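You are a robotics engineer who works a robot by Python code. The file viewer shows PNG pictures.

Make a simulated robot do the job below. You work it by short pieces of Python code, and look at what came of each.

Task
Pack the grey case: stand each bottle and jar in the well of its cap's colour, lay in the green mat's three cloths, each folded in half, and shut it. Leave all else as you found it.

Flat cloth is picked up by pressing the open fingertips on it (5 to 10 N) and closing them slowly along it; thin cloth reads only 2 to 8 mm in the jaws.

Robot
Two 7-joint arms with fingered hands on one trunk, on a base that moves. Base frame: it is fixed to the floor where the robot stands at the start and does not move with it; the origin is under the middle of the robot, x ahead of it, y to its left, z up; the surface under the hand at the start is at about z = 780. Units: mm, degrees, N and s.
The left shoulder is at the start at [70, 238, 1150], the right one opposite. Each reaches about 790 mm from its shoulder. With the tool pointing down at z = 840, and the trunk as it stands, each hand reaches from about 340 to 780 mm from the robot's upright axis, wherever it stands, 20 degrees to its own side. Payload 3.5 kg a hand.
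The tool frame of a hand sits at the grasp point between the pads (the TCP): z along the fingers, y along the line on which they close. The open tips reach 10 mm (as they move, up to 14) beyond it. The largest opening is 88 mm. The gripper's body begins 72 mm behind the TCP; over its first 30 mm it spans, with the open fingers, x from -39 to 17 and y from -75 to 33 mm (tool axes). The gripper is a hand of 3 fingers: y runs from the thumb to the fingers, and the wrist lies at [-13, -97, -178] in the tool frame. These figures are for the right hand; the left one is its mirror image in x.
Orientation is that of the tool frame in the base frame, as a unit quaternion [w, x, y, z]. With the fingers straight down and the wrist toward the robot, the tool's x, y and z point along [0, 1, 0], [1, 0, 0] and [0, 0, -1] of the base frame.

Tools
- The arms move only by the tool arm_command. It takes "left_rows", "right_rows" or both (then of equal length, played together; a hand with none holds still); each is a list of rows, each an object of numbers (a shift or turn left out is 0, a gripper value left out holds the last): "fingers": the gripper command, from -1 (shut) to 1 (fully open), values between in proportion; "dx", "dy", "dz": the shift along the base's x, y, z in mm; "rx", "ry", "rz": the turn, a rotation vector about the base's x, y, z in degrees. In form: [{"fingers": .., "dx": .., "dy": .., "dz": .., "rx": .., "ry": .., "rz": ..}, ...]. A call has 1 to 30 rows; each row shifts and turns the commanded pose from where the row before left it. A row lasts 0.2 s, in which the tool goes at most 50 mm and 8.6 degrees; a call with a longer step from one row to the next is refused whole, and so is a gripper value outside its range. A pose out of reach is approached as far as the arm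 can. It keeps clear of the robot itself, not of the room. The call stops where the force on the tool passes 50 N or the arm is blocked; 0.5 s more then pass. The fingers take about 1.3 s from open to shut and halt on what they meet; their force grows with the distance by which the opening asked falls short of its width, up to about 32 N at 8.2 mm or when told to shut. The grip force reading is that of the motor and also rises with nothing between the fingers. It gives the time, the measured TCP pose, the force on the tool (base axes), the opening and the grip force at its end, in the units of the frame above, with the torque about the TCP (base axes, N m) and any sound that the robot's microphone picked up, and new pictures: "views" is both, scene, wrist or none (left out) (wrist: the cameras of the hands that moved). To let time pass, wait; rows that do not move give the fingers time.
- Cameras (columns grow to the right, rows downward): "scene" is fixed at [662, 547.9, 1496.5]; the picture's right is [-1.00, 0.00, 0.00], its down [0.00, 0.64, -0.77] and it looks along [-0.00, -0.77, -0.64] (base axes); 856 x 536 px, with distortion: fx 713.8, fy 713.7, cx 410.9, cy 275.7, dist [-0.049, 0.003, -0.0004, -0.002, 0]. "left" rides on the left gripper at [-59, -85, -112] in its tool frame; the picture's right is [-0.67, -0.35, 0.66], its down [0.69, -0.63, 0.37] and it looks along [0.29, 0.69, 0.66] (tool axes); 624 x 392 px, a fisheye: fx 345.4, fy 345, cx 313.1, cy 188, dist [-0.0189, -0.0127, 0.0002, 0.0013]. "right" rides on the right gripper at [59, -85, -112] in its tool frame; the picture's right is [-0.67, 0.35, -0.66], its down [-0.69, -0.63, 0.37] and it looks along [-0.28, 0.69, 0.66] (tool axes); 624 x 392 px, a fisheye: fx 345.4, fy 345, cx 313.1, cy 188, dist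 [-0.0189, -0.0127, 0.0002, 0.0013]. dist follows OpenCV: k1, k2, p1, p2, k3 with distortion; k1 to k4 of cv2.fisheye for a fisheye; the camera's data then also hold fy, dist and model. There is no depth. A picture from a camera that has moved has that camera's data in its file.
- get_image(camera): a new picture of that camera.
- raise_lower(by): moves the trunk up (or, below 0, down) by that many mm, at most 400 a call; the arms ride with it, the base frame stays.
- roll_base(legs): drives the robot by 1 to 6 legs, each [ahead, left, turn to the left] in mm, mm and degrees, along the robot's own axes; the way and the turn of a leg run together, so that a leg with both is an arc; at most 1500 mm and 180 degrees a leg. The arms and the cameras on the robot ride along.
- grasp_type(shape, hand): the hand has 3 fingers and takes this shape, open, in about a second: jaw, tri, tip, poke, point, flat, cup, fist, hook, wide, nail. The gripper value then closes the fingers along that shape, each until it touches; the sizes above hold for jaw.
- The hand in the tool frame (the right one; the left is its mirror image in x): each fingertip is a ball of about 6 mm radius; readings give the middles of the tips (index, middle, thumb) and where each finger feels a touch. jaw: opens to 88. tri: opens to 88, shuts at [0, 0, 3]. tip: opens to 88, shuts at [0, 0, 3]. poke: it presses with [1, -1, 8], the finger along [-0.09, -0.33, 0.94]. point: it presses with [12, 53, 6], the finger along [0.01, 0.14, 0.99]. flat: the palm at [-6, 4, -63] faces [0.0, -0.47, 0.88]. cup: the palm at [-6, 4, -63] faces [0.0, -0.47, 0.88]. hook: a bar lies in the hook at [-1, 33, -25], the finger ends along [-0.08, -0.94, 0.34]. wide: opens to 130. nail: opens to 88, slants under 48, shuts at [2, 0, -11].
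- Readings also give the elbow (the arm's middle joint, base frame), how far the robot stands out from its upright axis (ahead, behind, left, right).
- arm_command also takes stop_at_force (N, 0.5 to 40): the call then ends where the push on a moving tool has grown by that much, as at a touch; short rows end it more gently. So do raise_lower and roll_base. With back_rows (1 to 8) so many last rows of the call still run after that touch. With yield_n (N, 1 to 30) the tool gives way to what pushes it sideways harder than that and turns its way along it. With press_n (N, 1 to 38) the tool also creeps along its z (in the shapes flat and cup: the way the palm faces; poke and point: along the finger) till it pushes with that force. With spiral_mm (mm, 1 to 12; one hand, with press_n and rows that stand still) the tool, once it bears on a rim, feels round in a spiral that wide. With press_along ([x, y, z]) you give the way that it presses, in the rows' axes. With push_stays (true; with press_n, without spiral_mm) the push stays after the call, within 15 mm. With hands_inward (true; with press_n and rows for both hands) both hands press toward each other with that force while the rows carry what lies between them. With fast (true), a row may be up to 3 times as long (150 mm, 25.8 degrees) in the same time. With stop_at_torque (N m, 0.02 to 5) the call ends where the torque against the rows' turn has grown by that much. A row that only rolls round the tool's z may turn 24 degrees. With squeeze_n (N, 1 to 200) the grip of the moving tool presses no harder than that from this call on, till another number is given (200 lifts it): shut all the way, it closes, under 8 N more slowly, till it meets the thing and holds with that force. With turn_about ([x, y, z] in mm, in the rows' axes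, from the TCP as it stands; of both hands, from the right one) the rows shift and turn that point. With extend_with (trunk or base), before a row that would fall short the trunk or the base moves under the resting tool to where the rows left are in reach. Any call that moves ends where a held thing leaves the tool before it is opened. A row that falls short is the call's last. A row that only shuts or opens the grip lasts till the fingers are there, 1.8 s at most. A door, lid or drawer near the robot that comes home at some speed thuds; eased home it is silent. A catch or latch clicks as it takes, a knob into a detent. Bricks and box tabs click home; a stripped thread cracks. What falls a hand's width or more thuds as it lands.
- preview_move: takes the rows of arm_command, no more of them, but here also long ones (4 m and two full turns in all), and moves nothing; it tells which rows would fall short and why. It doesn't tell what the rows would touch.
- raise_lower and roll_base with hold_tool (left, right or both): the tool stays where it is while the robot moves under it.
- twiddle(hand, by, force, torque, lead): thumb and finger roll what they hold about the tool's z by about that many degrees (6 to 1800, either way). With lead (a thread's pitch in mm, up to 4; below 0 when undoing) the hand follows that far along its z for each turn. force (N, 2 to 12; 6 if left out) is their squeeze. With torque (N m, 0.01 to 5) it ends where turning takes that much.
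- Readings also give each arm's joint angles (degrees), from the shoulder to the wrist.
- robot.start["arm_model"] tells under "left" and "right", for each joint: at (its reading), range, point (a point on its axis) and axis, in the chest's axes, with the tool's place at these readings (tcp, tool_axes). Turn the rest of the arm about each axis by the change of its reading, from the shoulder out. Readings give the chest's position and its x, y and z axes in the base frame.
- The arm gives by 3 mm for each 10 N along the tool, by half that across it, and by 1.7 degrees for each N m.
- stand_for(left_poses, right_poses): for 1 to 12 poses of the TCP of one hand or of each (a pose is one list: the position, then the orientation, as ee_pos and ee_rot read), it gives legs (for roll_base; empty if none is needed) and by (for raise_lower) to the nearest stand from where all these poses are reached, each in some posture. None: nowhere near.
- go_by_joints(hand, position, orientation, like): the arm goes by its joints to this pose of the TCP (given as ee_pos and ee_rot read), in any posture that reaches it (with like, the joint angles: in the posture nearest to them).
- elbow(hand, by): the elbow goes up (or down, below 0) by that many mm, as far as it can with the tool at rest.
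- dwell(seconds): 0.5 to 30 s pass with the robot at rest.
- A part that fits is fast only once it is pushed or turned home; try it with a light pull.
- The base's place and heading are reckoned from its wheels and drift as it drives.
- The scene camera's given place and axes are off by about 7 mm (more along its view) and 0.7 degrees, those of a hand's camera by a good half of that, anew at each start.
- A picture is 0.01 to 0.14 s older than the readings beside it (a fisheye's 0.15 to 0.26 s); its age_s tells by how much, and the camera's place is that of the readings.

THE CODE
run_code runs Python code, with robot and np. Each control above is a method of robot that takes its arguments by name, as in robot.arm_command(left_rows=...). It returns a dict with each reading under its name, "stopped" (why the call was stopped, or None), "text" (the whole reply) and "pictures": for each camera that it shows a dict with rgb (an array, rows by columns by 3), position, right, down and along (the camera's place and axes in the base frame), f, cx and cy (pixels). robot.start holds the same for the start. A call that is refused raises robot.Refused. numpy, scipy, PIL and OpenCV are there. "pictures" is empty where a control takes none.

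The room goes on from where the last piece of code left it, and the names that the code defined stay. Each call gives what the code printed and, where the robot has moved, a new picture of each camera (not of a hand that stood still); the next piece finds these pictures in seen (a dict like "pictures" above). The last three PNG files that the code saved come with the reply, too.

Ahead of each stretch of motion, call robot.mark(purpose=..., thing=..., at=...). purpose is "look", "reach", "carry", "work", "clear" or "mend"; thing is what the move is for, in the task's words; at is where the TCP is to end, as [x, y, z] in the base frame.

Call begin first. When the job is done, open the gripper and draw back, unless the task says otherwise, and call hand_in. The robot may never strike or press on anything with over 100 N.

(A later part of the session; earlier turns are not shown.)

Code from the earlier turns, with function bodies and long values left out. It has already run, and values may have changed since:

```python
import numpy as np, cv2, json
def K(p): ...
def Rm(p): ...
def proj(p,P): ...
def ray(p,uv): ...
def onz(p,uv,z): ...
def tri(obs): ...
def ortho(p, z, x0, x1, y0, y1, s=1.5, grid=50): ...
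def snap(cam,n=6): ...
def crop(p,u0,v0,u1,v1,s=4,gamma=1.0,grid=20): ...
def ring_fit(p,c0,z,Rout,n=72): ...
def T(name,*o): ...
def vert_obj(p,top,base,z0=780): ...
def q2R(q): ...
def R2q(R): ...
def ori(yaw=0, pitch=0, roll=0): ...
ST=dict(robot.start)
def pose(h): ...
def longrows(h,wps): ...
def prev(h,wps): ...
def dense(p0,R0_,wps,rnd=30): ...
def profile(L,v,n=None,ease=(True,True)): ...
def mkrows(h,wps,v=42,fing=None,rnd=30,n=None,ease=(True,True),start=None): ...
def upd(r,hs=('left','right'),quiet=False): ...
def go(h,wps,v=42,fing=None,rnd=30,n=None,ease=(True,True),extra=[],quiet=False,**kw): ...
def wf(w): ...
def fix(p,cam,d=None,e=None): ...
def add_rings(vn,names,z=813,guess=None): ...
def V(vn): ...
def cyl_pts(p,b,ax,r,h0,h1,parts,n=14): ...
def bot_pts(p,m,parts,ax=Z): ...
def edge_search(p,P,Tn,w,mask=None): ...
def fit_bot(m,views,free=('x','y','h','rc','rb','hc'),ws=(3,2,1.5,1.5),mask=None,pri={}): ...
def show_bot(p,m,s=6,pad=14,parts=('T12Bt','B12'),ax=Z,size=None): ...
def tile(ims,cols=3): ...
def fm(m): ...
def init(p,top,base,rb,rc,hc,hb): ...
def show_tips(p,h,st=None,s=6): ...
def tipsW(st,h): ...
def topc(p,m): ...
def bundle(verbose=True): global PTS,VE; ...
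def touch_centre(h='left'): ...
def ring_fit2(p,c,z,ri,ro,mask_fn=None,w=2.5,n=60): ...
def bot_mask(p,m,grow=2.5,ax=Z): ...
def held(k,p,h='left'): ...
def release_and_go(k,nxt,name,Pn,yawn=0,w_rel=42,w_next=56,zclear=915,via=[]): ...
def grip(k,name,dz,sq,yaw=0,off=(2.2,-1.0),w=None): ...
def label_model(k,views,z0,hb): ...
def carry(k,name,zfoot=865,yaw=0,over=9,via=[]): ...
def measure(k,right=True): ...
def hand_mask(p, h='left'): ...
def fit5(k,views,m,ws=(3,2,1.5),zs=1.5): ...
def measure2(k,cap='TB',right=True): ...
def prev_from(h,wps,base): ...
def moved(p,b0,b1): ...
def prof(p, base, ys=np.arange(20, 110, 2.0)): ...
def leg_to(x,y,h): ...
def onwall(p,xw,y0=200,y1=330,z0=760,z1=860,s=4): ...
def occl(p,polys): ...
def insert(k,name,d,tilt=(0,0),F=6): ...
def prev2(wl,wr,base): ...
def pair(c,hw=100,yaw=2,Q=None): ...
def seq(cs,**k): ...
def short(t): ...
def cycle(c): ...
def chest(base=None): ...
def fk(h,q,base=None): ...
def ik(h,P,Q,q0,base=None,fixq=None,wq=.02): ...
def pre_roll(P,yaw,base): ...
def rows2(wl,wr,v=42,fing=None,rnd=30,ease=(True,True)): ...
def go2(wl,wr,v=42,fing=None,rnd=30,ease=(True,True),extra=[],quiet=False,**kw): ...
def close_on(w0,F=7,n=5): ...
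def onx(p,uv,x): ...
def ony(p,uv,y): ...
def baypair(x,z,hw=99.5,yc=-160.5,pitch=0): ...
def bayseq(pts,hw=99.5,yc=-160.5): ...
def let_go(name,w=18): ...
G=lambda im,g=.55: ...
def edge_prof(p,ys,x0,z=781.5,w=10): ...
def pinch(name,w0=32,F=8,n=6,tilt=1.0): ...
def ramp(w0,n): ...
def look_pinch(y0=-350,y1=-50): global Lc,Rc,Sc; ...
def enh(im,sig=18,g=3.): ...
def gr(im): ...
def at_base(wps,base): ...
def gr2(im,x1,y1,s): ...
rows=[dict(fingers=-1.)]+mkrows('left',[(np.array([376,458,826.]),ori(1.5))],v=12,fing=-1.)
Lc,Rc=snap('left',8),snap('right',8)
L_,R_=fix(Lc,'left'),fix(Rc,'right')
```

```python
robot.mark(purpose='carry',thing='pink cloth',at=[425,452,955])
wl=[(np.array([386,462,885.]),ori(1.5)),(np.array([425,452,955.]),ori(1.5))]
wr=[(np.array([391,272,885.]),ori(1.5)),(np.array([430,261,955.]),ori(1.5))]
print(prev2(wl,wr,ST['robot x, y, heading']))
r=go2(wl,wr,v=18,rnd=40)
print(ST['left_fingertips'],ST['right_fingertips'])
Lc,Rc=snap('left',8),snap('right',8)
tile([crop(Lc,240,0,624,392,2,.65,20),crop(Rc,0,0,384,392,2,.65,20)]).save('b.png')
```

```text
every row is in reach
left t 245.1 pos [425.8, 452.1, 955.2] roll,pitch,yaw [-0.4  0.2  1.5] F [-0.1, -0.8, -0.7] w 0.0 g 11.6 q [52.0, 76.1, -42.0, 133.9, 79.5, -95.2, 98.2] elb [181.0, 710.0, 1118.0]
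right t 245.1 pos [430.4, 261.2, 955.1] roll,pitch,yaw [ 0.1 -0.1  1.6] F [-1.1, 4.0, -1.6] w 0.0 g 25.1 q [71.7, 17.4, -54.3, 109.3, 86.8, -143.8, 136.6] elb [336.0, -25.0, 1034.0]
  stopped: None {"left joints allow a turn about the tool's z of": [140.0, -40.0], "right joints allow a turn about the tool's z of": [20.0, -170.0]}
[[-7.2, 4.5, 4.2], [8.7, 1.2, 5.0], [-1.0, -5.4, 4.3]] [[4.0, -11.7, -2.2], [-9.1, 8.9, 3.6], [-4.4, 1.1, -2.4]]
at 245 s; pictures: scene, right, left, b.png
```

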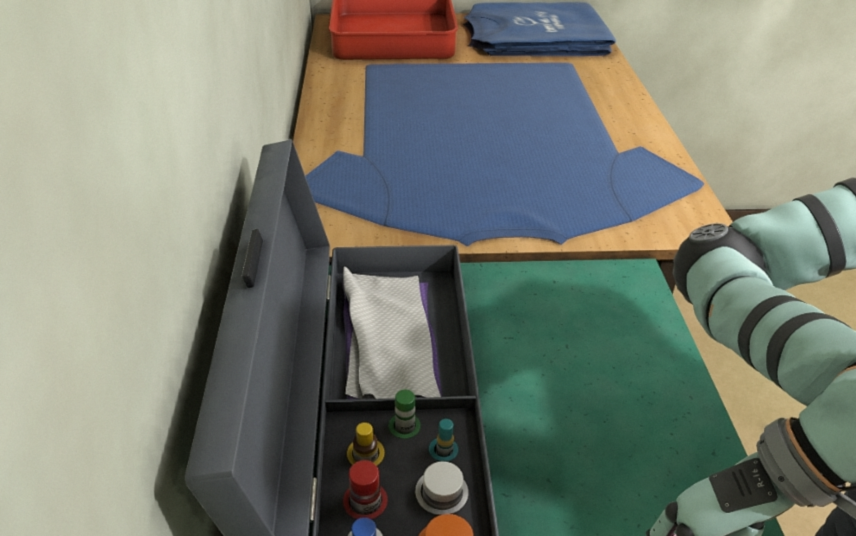

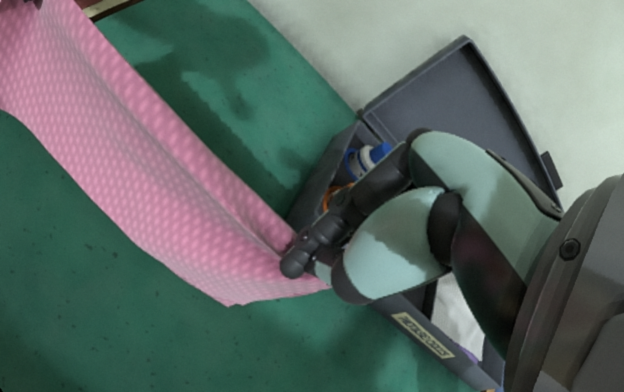

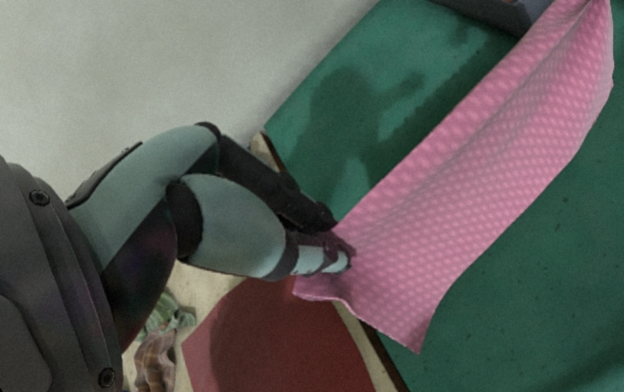

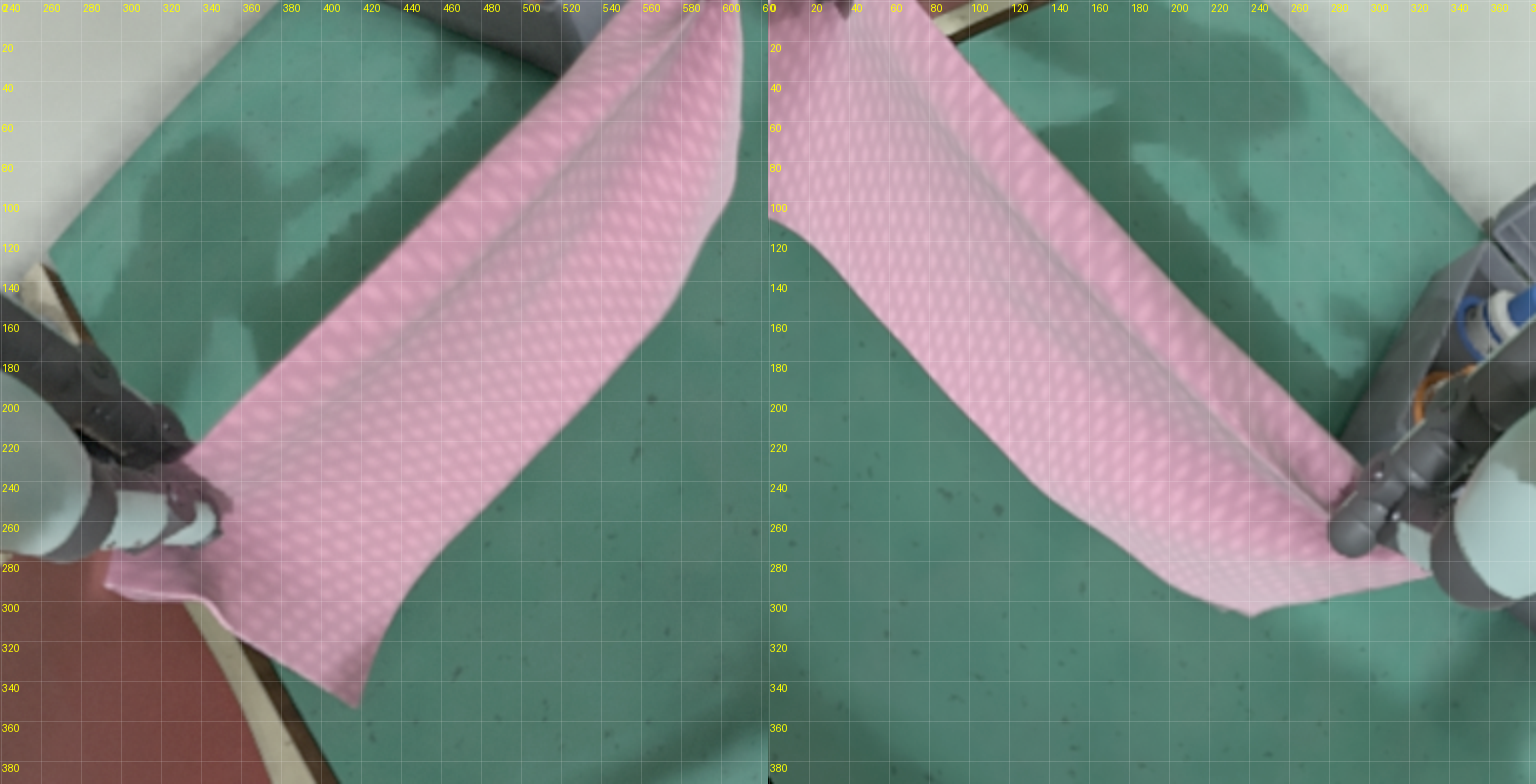

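```python
robot.mark(purpose='carry',thing='pink cloth',at=[453,118,955])
leg=leg_to(11,-131,1.5); print(leg)
r=upd(robot.roll_base(legs=[leg]))
print(ST['robot x, y, heading'],ST['stands out'],ST['left_fingertips'],ST['right_fingertips'])
Lc,Rc,Sc=snap('left',8),snap('right',8),snap('scene',8)
crop(Sc,480,230,700,536,4,.7,10).save('a.png')
tile([crop(Lc,240,0,624,392,2,.65,20),crop(Rc,0,0,384,392,2,.65,20)]).save('b.png')
```

```text
[17.753053766684207, -334.3793042069997, 0.0]
left t 247.8 pos [451.1, 126.5, 954.4] roll,pitch,yaw [-0.5  0.2  1.9] F [-1.0, -0.6, 0.0] w 0.0 g 12.1 q [51.9, 76.1, -42.0, 134.0, 79.3, -95.1, 98.1] elb [205.0, 381.0, 1118.0]
right t 247.8 pos [456.8, -64.0, 955.1] roll,pitch,yaw [ 0.  -0.2  2.3] F [-0.7, 2.3, -1.0] w 0.0 g 25.2 q [71.8, 17.3, -54.4, 109.3, 86.9, -143.9, 136.9] elb [365.0, -353.0, 1034.0]
  stopped: None {}
[10.1, -125.3, 1.8] [490.0, 250.0, 570.0, 310.0] [[-7.2, 4.5, 4.2], [8.7, 1.2, 5.0], [-1.0, -5.4, 4.3]] [[2.5, -11.3, -3.6], [-9.1, 8.9, 3.6], [-4.4, 0.7, -1.0]]
at 248 s; pictures: scene, right, left, a.png, b.png
```

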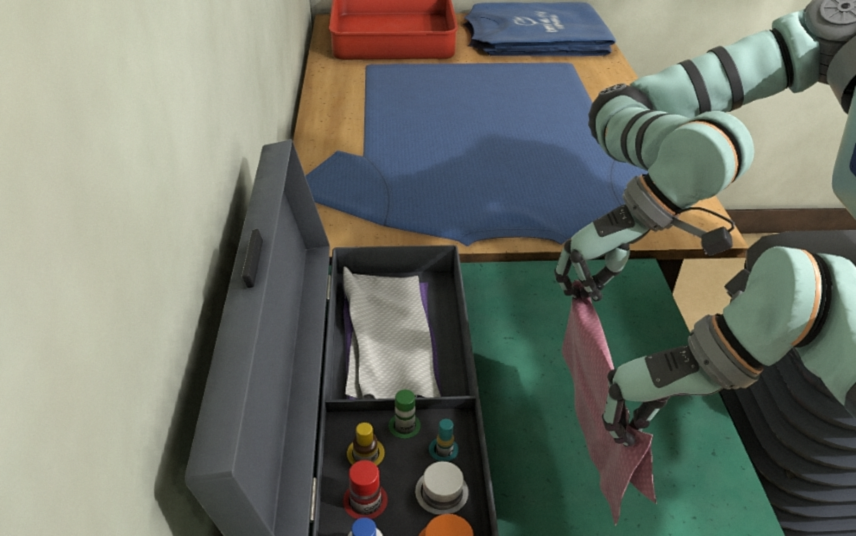

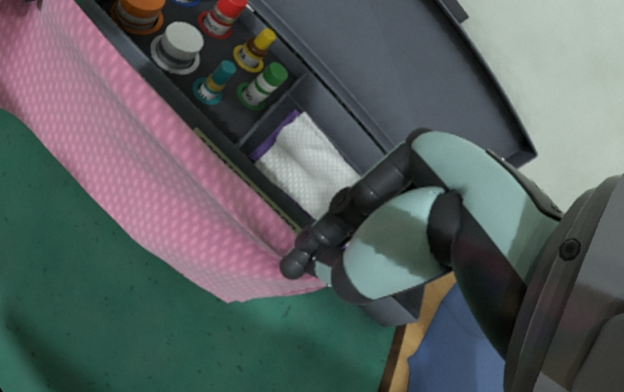

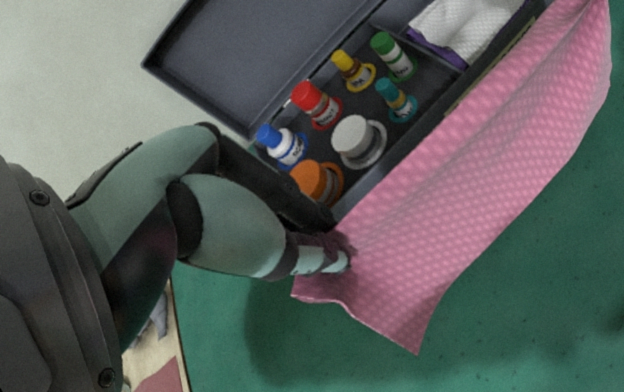

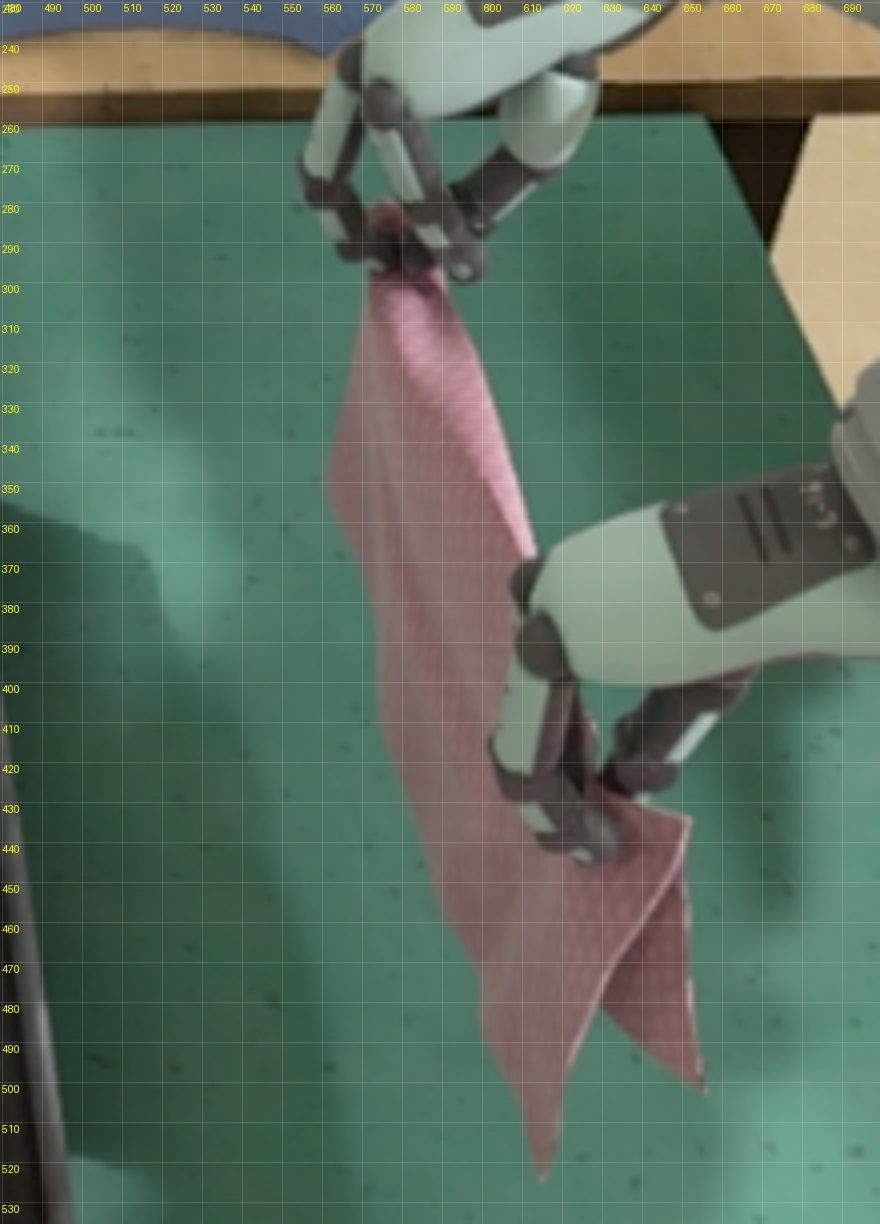

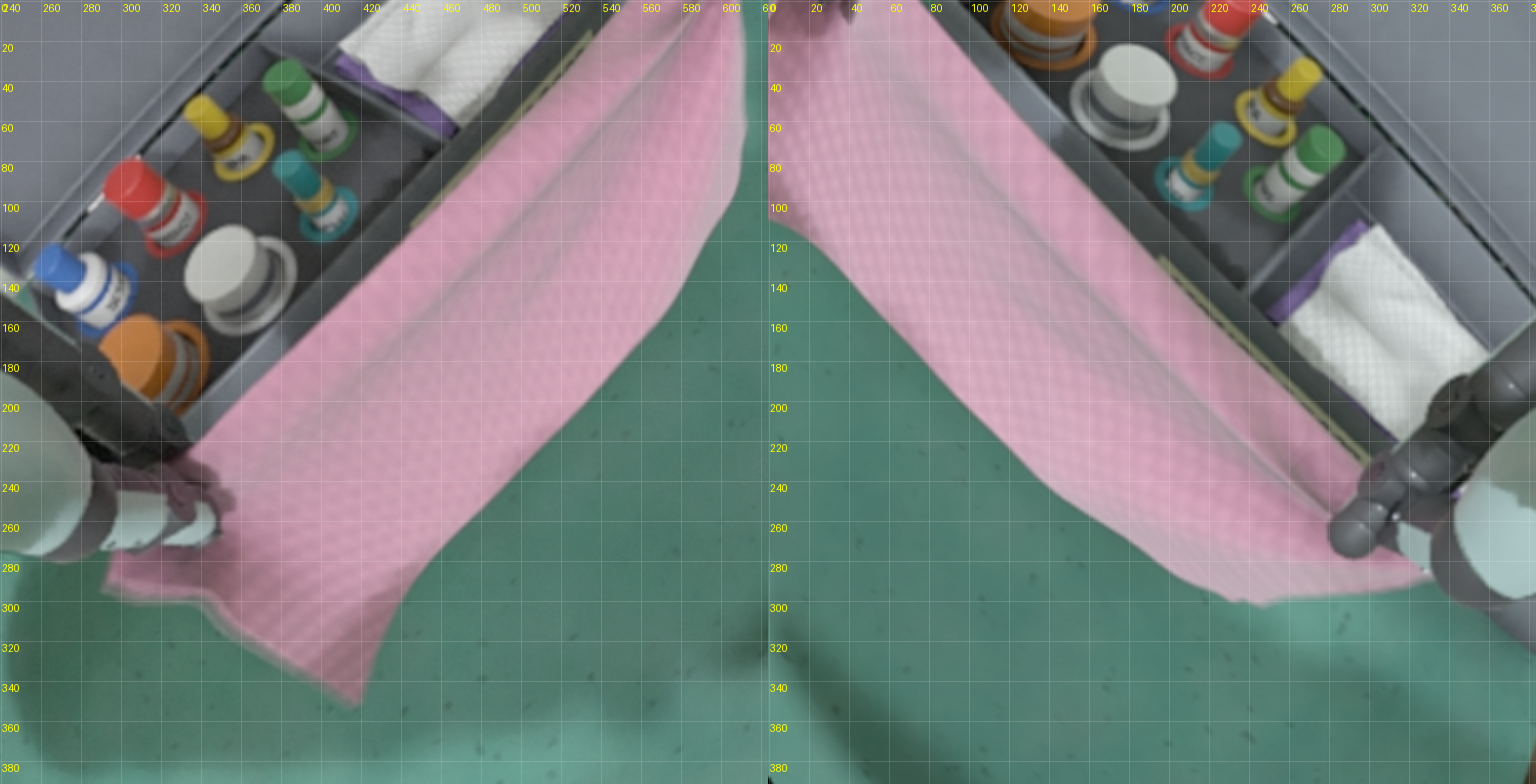

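```python
S_,L_,R_=fix(Sc,'scene'),fix(Lc,'left'),fix(Rc,'right')
print('NL',tri([(S_,(656,502.5)),(L_,(417,353))]))
for nm,p,uv in (('FL',S_,(615,524.5)),('FR',S_,(561,348)),('NR',R_,(246,302))):
    print(nm,[np.round(onz(p,uv,z),0) for z in (820,830,840,850,860)])
print('green cap',tri([(L_,(381,38)),(R_,(278,72))]),'teal cap',tri([(L_,(384,81)),(R_,(229,68))]))
print(PTS)
print('tips',proj(S_,tipsW(ST,'left')),proj(S_,tipsW(ST,'right')))
# near edge by stereo
pts=[(440,300),(460,275),(500,235),(540,190),(575,152),(595,115),(608,90)]
m=(Rc['rgb'][...,0].astype(int)-Rc['rgb'][...,1]>8)
for uv in pts:
    out=None
    for z in np.arange(900,800,-1.):
        P=onz(L_,uv,z); u,v=proj(R_,P)[0]
        if 0<=u<624 and 0<=v<392 and not m[int(v),int(u)]: out=P;break
    print(uv,None if out is None else np.round(out))
```

```text
NL (array([409.5246674 , 144.18625702, 861.131293  ]), [array([0.5, 0.2]), array([ 0. , -0.8])])
FL [array([444., 144., 820.]), array([447., 150., 830.]), array([450., 156., 840.]), array([454., 162., 850.]), array([457., 168., 860.])]
FR [array([ 462., -114.,  820.]), array([ 465., -104.,  830.]), array([468., -94., 840.]), array([471., -85., 850.]), array([474., -75., 860.])]
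NR [array([ 481., -109.,  820.]), array([ 476., -105.,  830.]), array([ 472., -101.,  840.]), array([467., -97., 850.]), array([463., -93., 860.])]
green cap (array([657.86113949,  11.25763119, 871.04156414]), [array([0.1, 0.1]), array([ 0.1, -0.1])]) teal cap (array([613.0632468 ,  43.09088061, 865.20478246]), [array([0.2, 0.2]), array([ 0.2, -0.2])])
{'blue': array([706.69948124, 177.35550033, 816.82300704]), 'bluetop': array([614.10119599, 461.14498457, 863.80063156]), 'green': array([667.80447783,  11.1335338 , 816.81298704]), 'hl1': array([763.72144095, 100.32008607, 837.6027289 ]), 'hl2': array([761.51568183, 149.36006851, 836.57397461]), 'hr1': array([ 775.60103835, -187.28841161,  838.83802842]), 'hr2': array([ 778.59179397, -239.99665202,  837.00626177]), 'lidl': array([ 800.77218835,  216.80372089, 1019.47009298]), 'lidr': array([ 822.91540756, -303.63723664, 1021.24696326]), 'orange': array([623.17409596, 168.79395543, 816.83116015]), 'orangetop': array([615.80829713, 352.59567867, 836.86093775]), 'pc': array([517.81373175, -32.99406184, 781.8802097 ]), 'pink': array([509.90861573, 253.47577346, 781.66522254]), 'purple': array([513.49607867, 214.39989358, 781.68547461]), 'red': array([709.36216992, 112.68176941, 816.8379467 ]), 'teal': array([622.43736733,  45.07197748, 816.80798078]), 'tealtop': array([801.05133102, 360.09694983, 852.24502497]), 'wc': array([525.67630542, -66.60134178, 782.63622924]), 'white': array([626.03590861, 101.11879382, 816.81756351]), 'whitetop': array([759.504771  , 444.61539071, 835.02026328]), 'ycap': array([539.44465134, 257.78749519, 858.19043849]), 'yellow': array([712.00620036,  50.96967212, 816.82767942])}
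tips [[623.99878204 428.66225465]
 [631.45613182 442.73920153]
 [635.78562426 433.71363534]] [[599.52673167 295.98927128]
 [578.95827144 294.35987286]
 [587.46954708 293.92213395]]
(440, 300) [430. 114. 862.]
(460, 275) [428.  91. 882.]
(500, 235) [424.  60. 900.]
(540, 190) [427.  30. 900.]
(575, 152) [427.   1. 900.]
(595, 115) [438. -32. 886.]
(608, 90) [450. -66. 865.]
at 248 s; pictures: none, as the robot has not moved
```

```python
robot.mark(purpose='carry',thing='pink cloth',at=[618,-63,914])
wl=[(np.array([485,-40,976.]),ori(2)),(np.array([570,-63,978.]),ori(1)),(np.array([637,-63,974.]),ori(0)),(np.array([634,-63,924.]),ori(0)),(np.array([618,-63,914.]),ori(0))]
wr=[(np.array([485,-229,978.]),ori(2)),(np.array([560,-251,980.]),ori(1)),(np.array([616,-251,977.]),ori(0)),(np.array([614,-251,928.]),ori(0)),(np.array([607,-252,919.]),ori(0))]
print(prev2(wl,wr,ST['robot x, y, heading']))
r=go2(wl,wr,v=25,rnd=25)
Lc,Rc,Sc=snap('left',8),snap('right',8),snap('scene',8)
crop(Sc,330,170,530,420,5,.7,10).save('a.png')
tile([crop(Lc,240,0,624,392,2,.65,20),crop(Rc,0,0,384,392,2,.65,20)]).save('b.png')
```

```text
every row is in reach
left t 253.0 pos [617.8, -66.1, 914.8] roll,pitch,yaw [ 0.1  0.2 -0.3] F [0.7, -0.8, -0.4] w 0.0 g 11.7 q [74.6, 30.3, -57.0, 83.3, 66.6, -94.3, 89.9] elb [353.0, 182.0, 1069.0]
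right t 253.0 pos [607.4, -255.3, 919.2] roll,pitch,yaw [ 0.1  0.2 -0. ] F [0.4, 2.5, -0.7] w 0.0 g 25.0 q [57.5, 37.1, -36.4, 96.5, 64.6, -105.3, 83.7] elb [328.0, -477.0, 1014.0]
  stopped: None {"left joints allow a turn about the tool's z of": [100.0, -80.0], "right joints allow a turn about the tool's z of": [50.0, -120.0]}
at 253 s; pictures: scene, right, left, a.png, b.png
```

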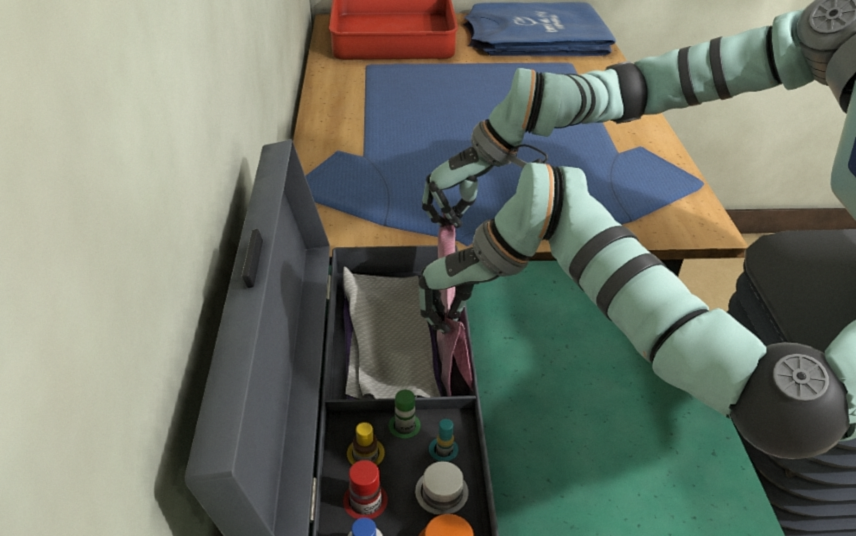

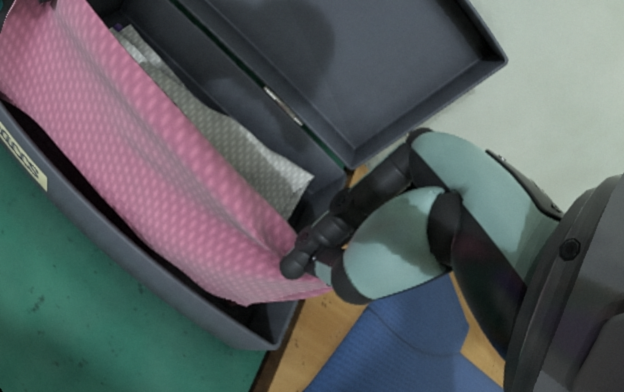

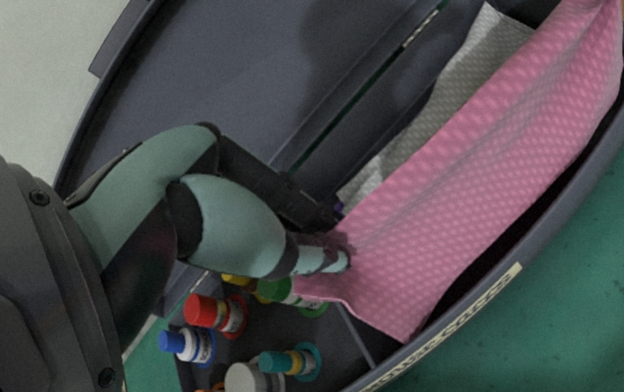

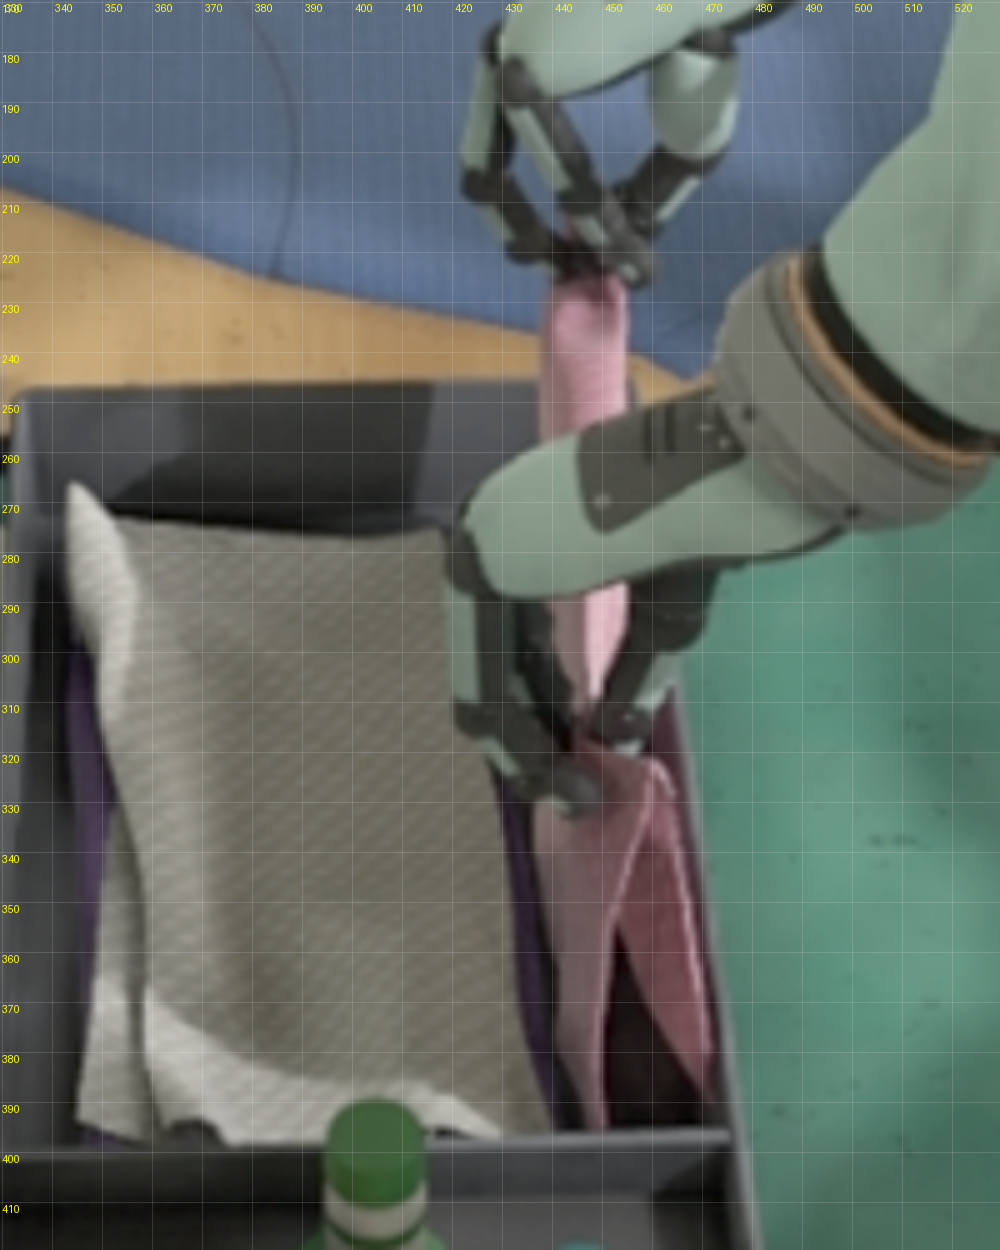

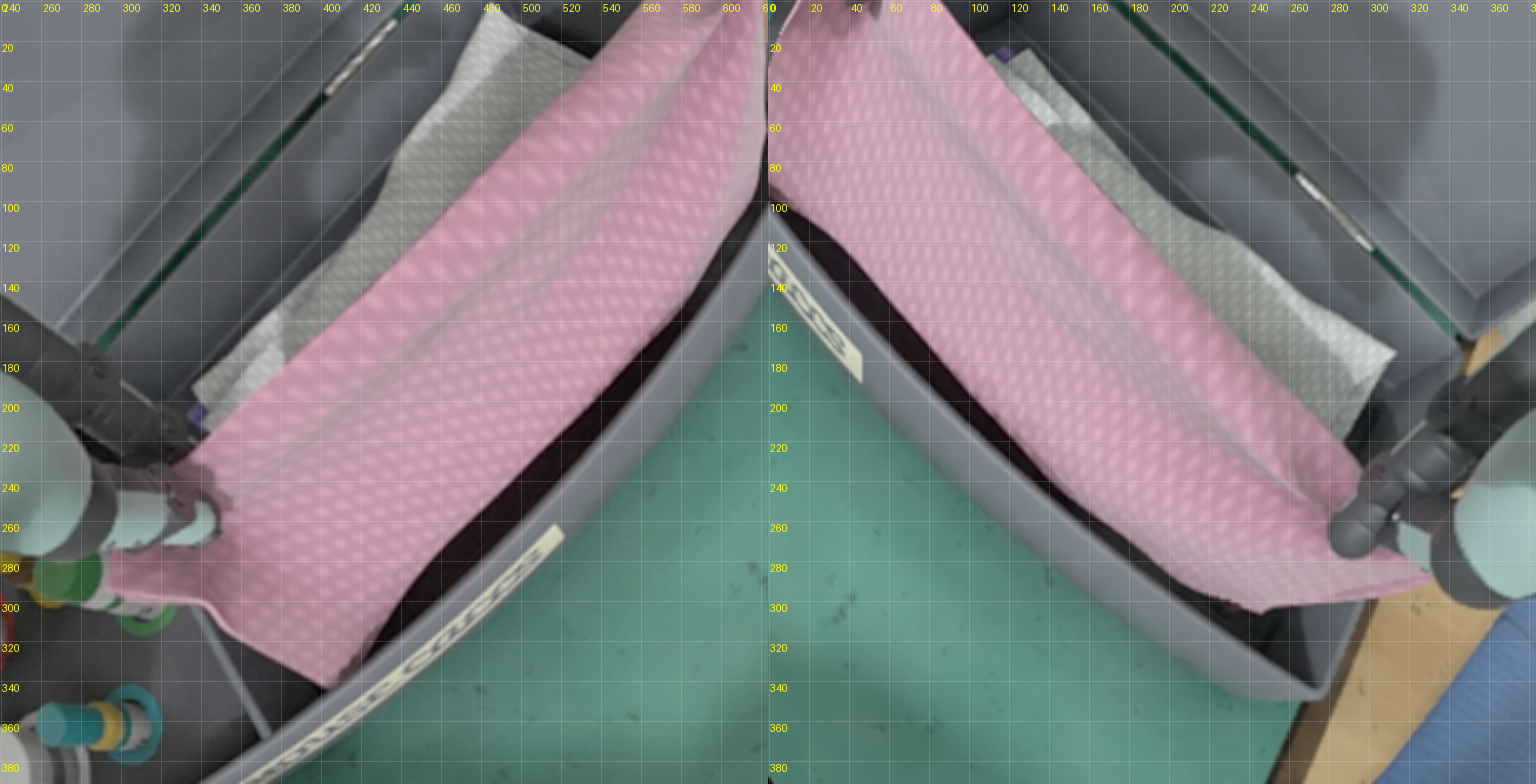

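```python
robot.mark(purpose='carry',thing='pink cloth',at=[702,-63,835])
W=lambda x,y,z,yaw=0,p=0:(np.array([x,y,z],float),ori(yaw,p))
wl=[W(621,-66,901),W(631,-66,891),W(634,-66,880),W(642,-66,873),W(666,-65,864,1),W(690,-64,847,2),W(702,-63,835,2,1)]
wr=[W(611,-255,905),W(621,-255,897),W(614,-255,884),W(621,-254,876),W(654,-254,872,1),W(688,-253,851,2),W(705,-252,835,2,1)]
r=go2(wl,wr,v=11,rnd=6)
Lc,Rc,Sc=snap('left',8),snap('right',8),snap('scene',8)
S_,L_,R_=fix(Sc,'scene'),fix(Lc,'left'),fix(Rc,'right')
crop(Sc,310,190,510,420,5,.7,10).save('b.png')
tile([G(ortho(p,791,575,785,-320,-5,2.4,25),.7) if False else ortho(p,791,575,785,-320,-5,2.4,25) for p in (S_,L_,R_)],2).save('a.png')
```

```text
left t 257.1 pos [702.2, -62.4, 834.7] roll,pitch,yaw [0.1 0.8 2.3] F [1.0, 0.1, 0.5] w 0.0 g 12.3 q [77.7, 14.7, -59.3, 42.1, 55.9, -66.0, 68.3] elb [359.0, 98.0, 1059.0]
right t 257.1 pos [704.8, -251.3, 835.4] roll,pitch,yaw [0.2 0.9 1.9] F [-2.1, 0.3, -1.8] w 0.0 g 25.1 q [64.5, 26.1, -41.1, 58.2, 51.1, -71.9, 58.2] elb [353.0, -412.0, 1019.0]
  stopped: None {"left joints allow a turn about the tool's z of": [40.0, -20.0], "right joints allow a turn about the tool's z of": [50.0, -50.0]}
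at 257 s; pictures: scene, right, left, b.png, a.png
```

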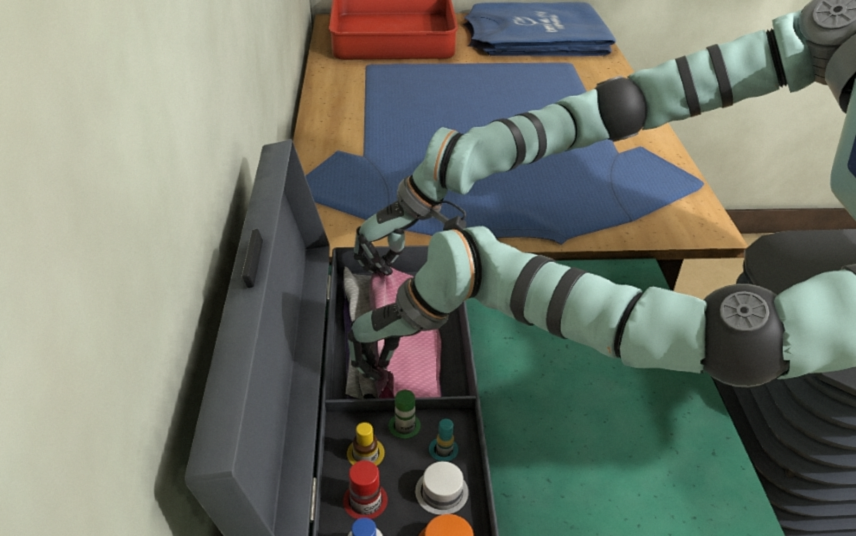

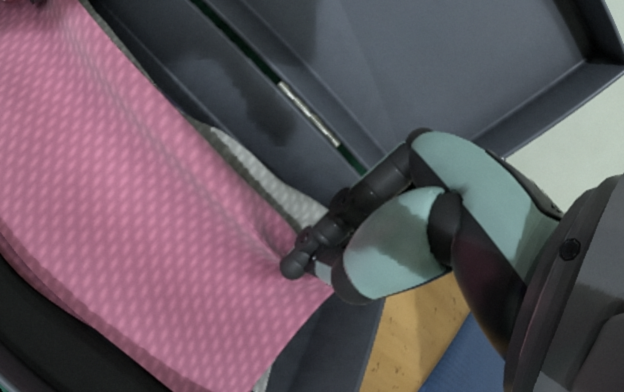

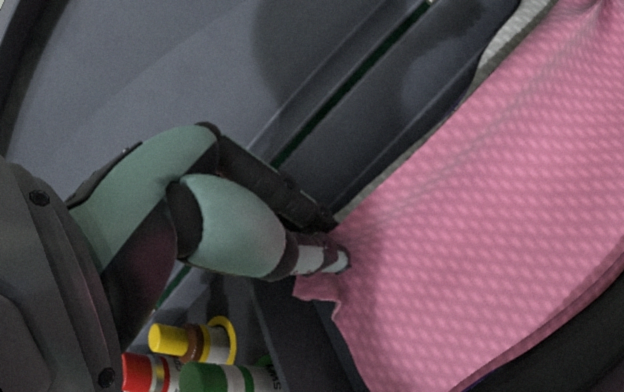

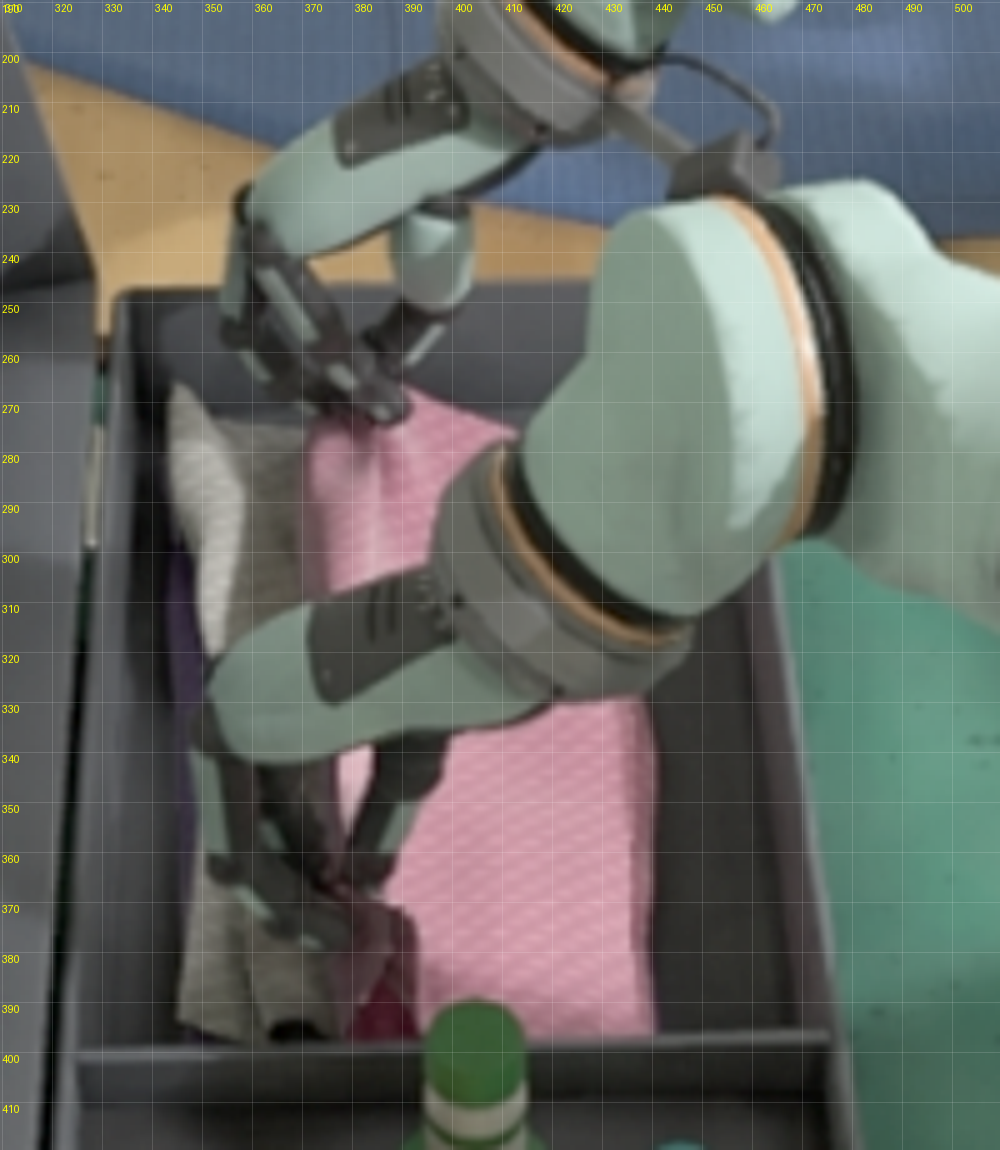

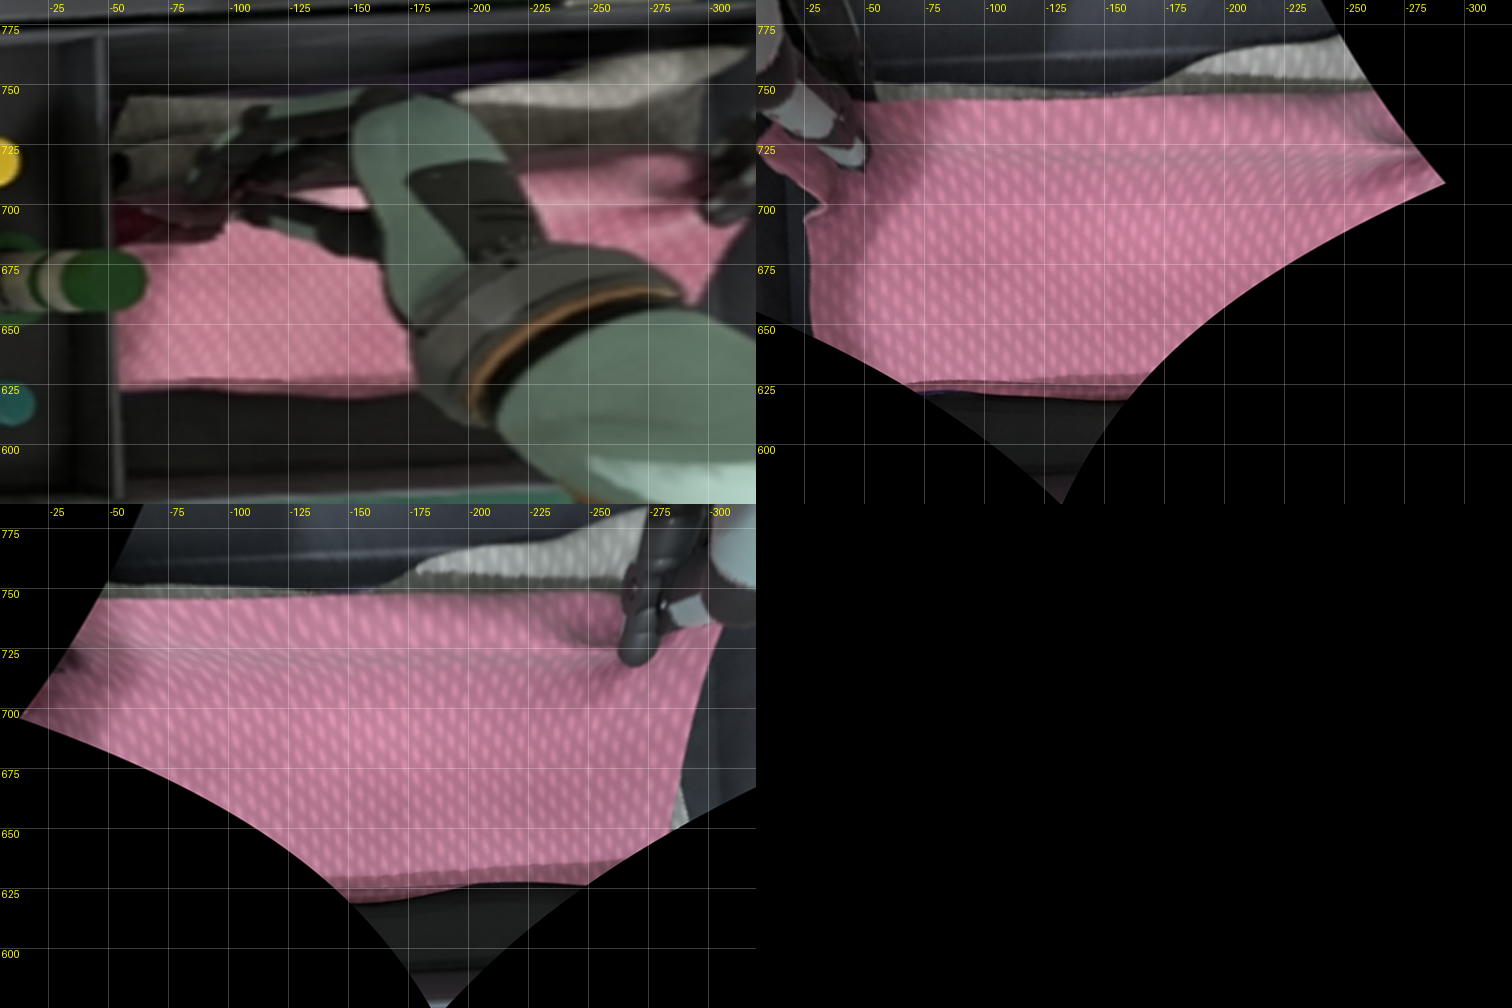

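```python
r=go2([W(716,-62,827,2,2)],[W(720,-251,826,2,2)],v=7)
robot.mark(purpose='clear',thing='pink cloth',at=[690,-62,905])
rows=[dict(fingers=wf(20))]; upd(robot.arm_command(left_rows=rows,right_rows=rows),quiet=True)
r=go2([W(724,-62,838,2,4),W(725,-62,862,2,4),W(690,-62,908,2,0)],[W(730,-251,837,2,4),W(731,-251,862,2,4),W(695,-251,908,2,0)],v=20,rnd=12,fing=[wf(20),wf(20),wf(30)])
Lc,Rc,Sc=snap('left',8),snap('right',8),snap('scene',8)
S_,L_,R_=fix(Sc,'scene'),fix(Lc,'left'),fix(Rc,'right')
crop(Sc,310,190,510,420,5,.7,10).save('b.png')
tile([ortho(p,799,575,785,-320,-5,2.4,25) for p in (S_,L_,R_)],2).save('a.png')
```

```text
left t 258.5 pos [716.6, -62.4, 826.5] roll,pitch,yaw [0.1 2.1 2.1] F [-0.9, 0.3, -0.8] w 0.0 g 11.9 q [79.6, 10.4, -59.6, 31.4, 54.9, -58.5, 62.6] elb [358.0, 74.0, 1063.0]
right t 258.5 pos [720.4, -250.8, 825.9] roll,pitch,yaw [-0.1  1.9  1.9] F [-0.1, 0.5, -0.2] w 0.0 g 24.8 q [66.6, 23.6, -41.9, 50.3, 49.2, -65.9, 54.3] elb [358.0, -396.0, 1025.0]
  stopped: None {"left joints allow a turn about the tool's z of": [20.0, -10.0], "right joints allow a turn about the tool's z of": [40.0, -40.0]}
left t 262.7 pos [690.0, -62.3, 908.6] roll,pitch,yaw [-0.2 -0.   1.9] F [0.3, 0.4, 0.8] w 30.3 g 0.1 q [80.6, 21.8, -56.5, 56.8, 63.9, -80.7, 74.6] elb [366.0, 130.0, 1085.0]
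right t 262.7 pos [694.8, -251.0, 908.2] roll,pitch,yaw [0.1 0.2 1.9] F [-2.4, 2.7, -2.7] w 28.5 g 0.1 q [67.0, 29.5, -36.6, 68.1, 58.6, -87.3, 63.2] elb [359.0, -426.0, 1039.0]
  stopped: None {"left joints allow a turn about the tool's z of": [60.0, -40.0], "right joints allow a turn about the tool's z of": [60.0, -60.0]}
at 263 s; pictures: scene, right, left, b.png, a.png
```

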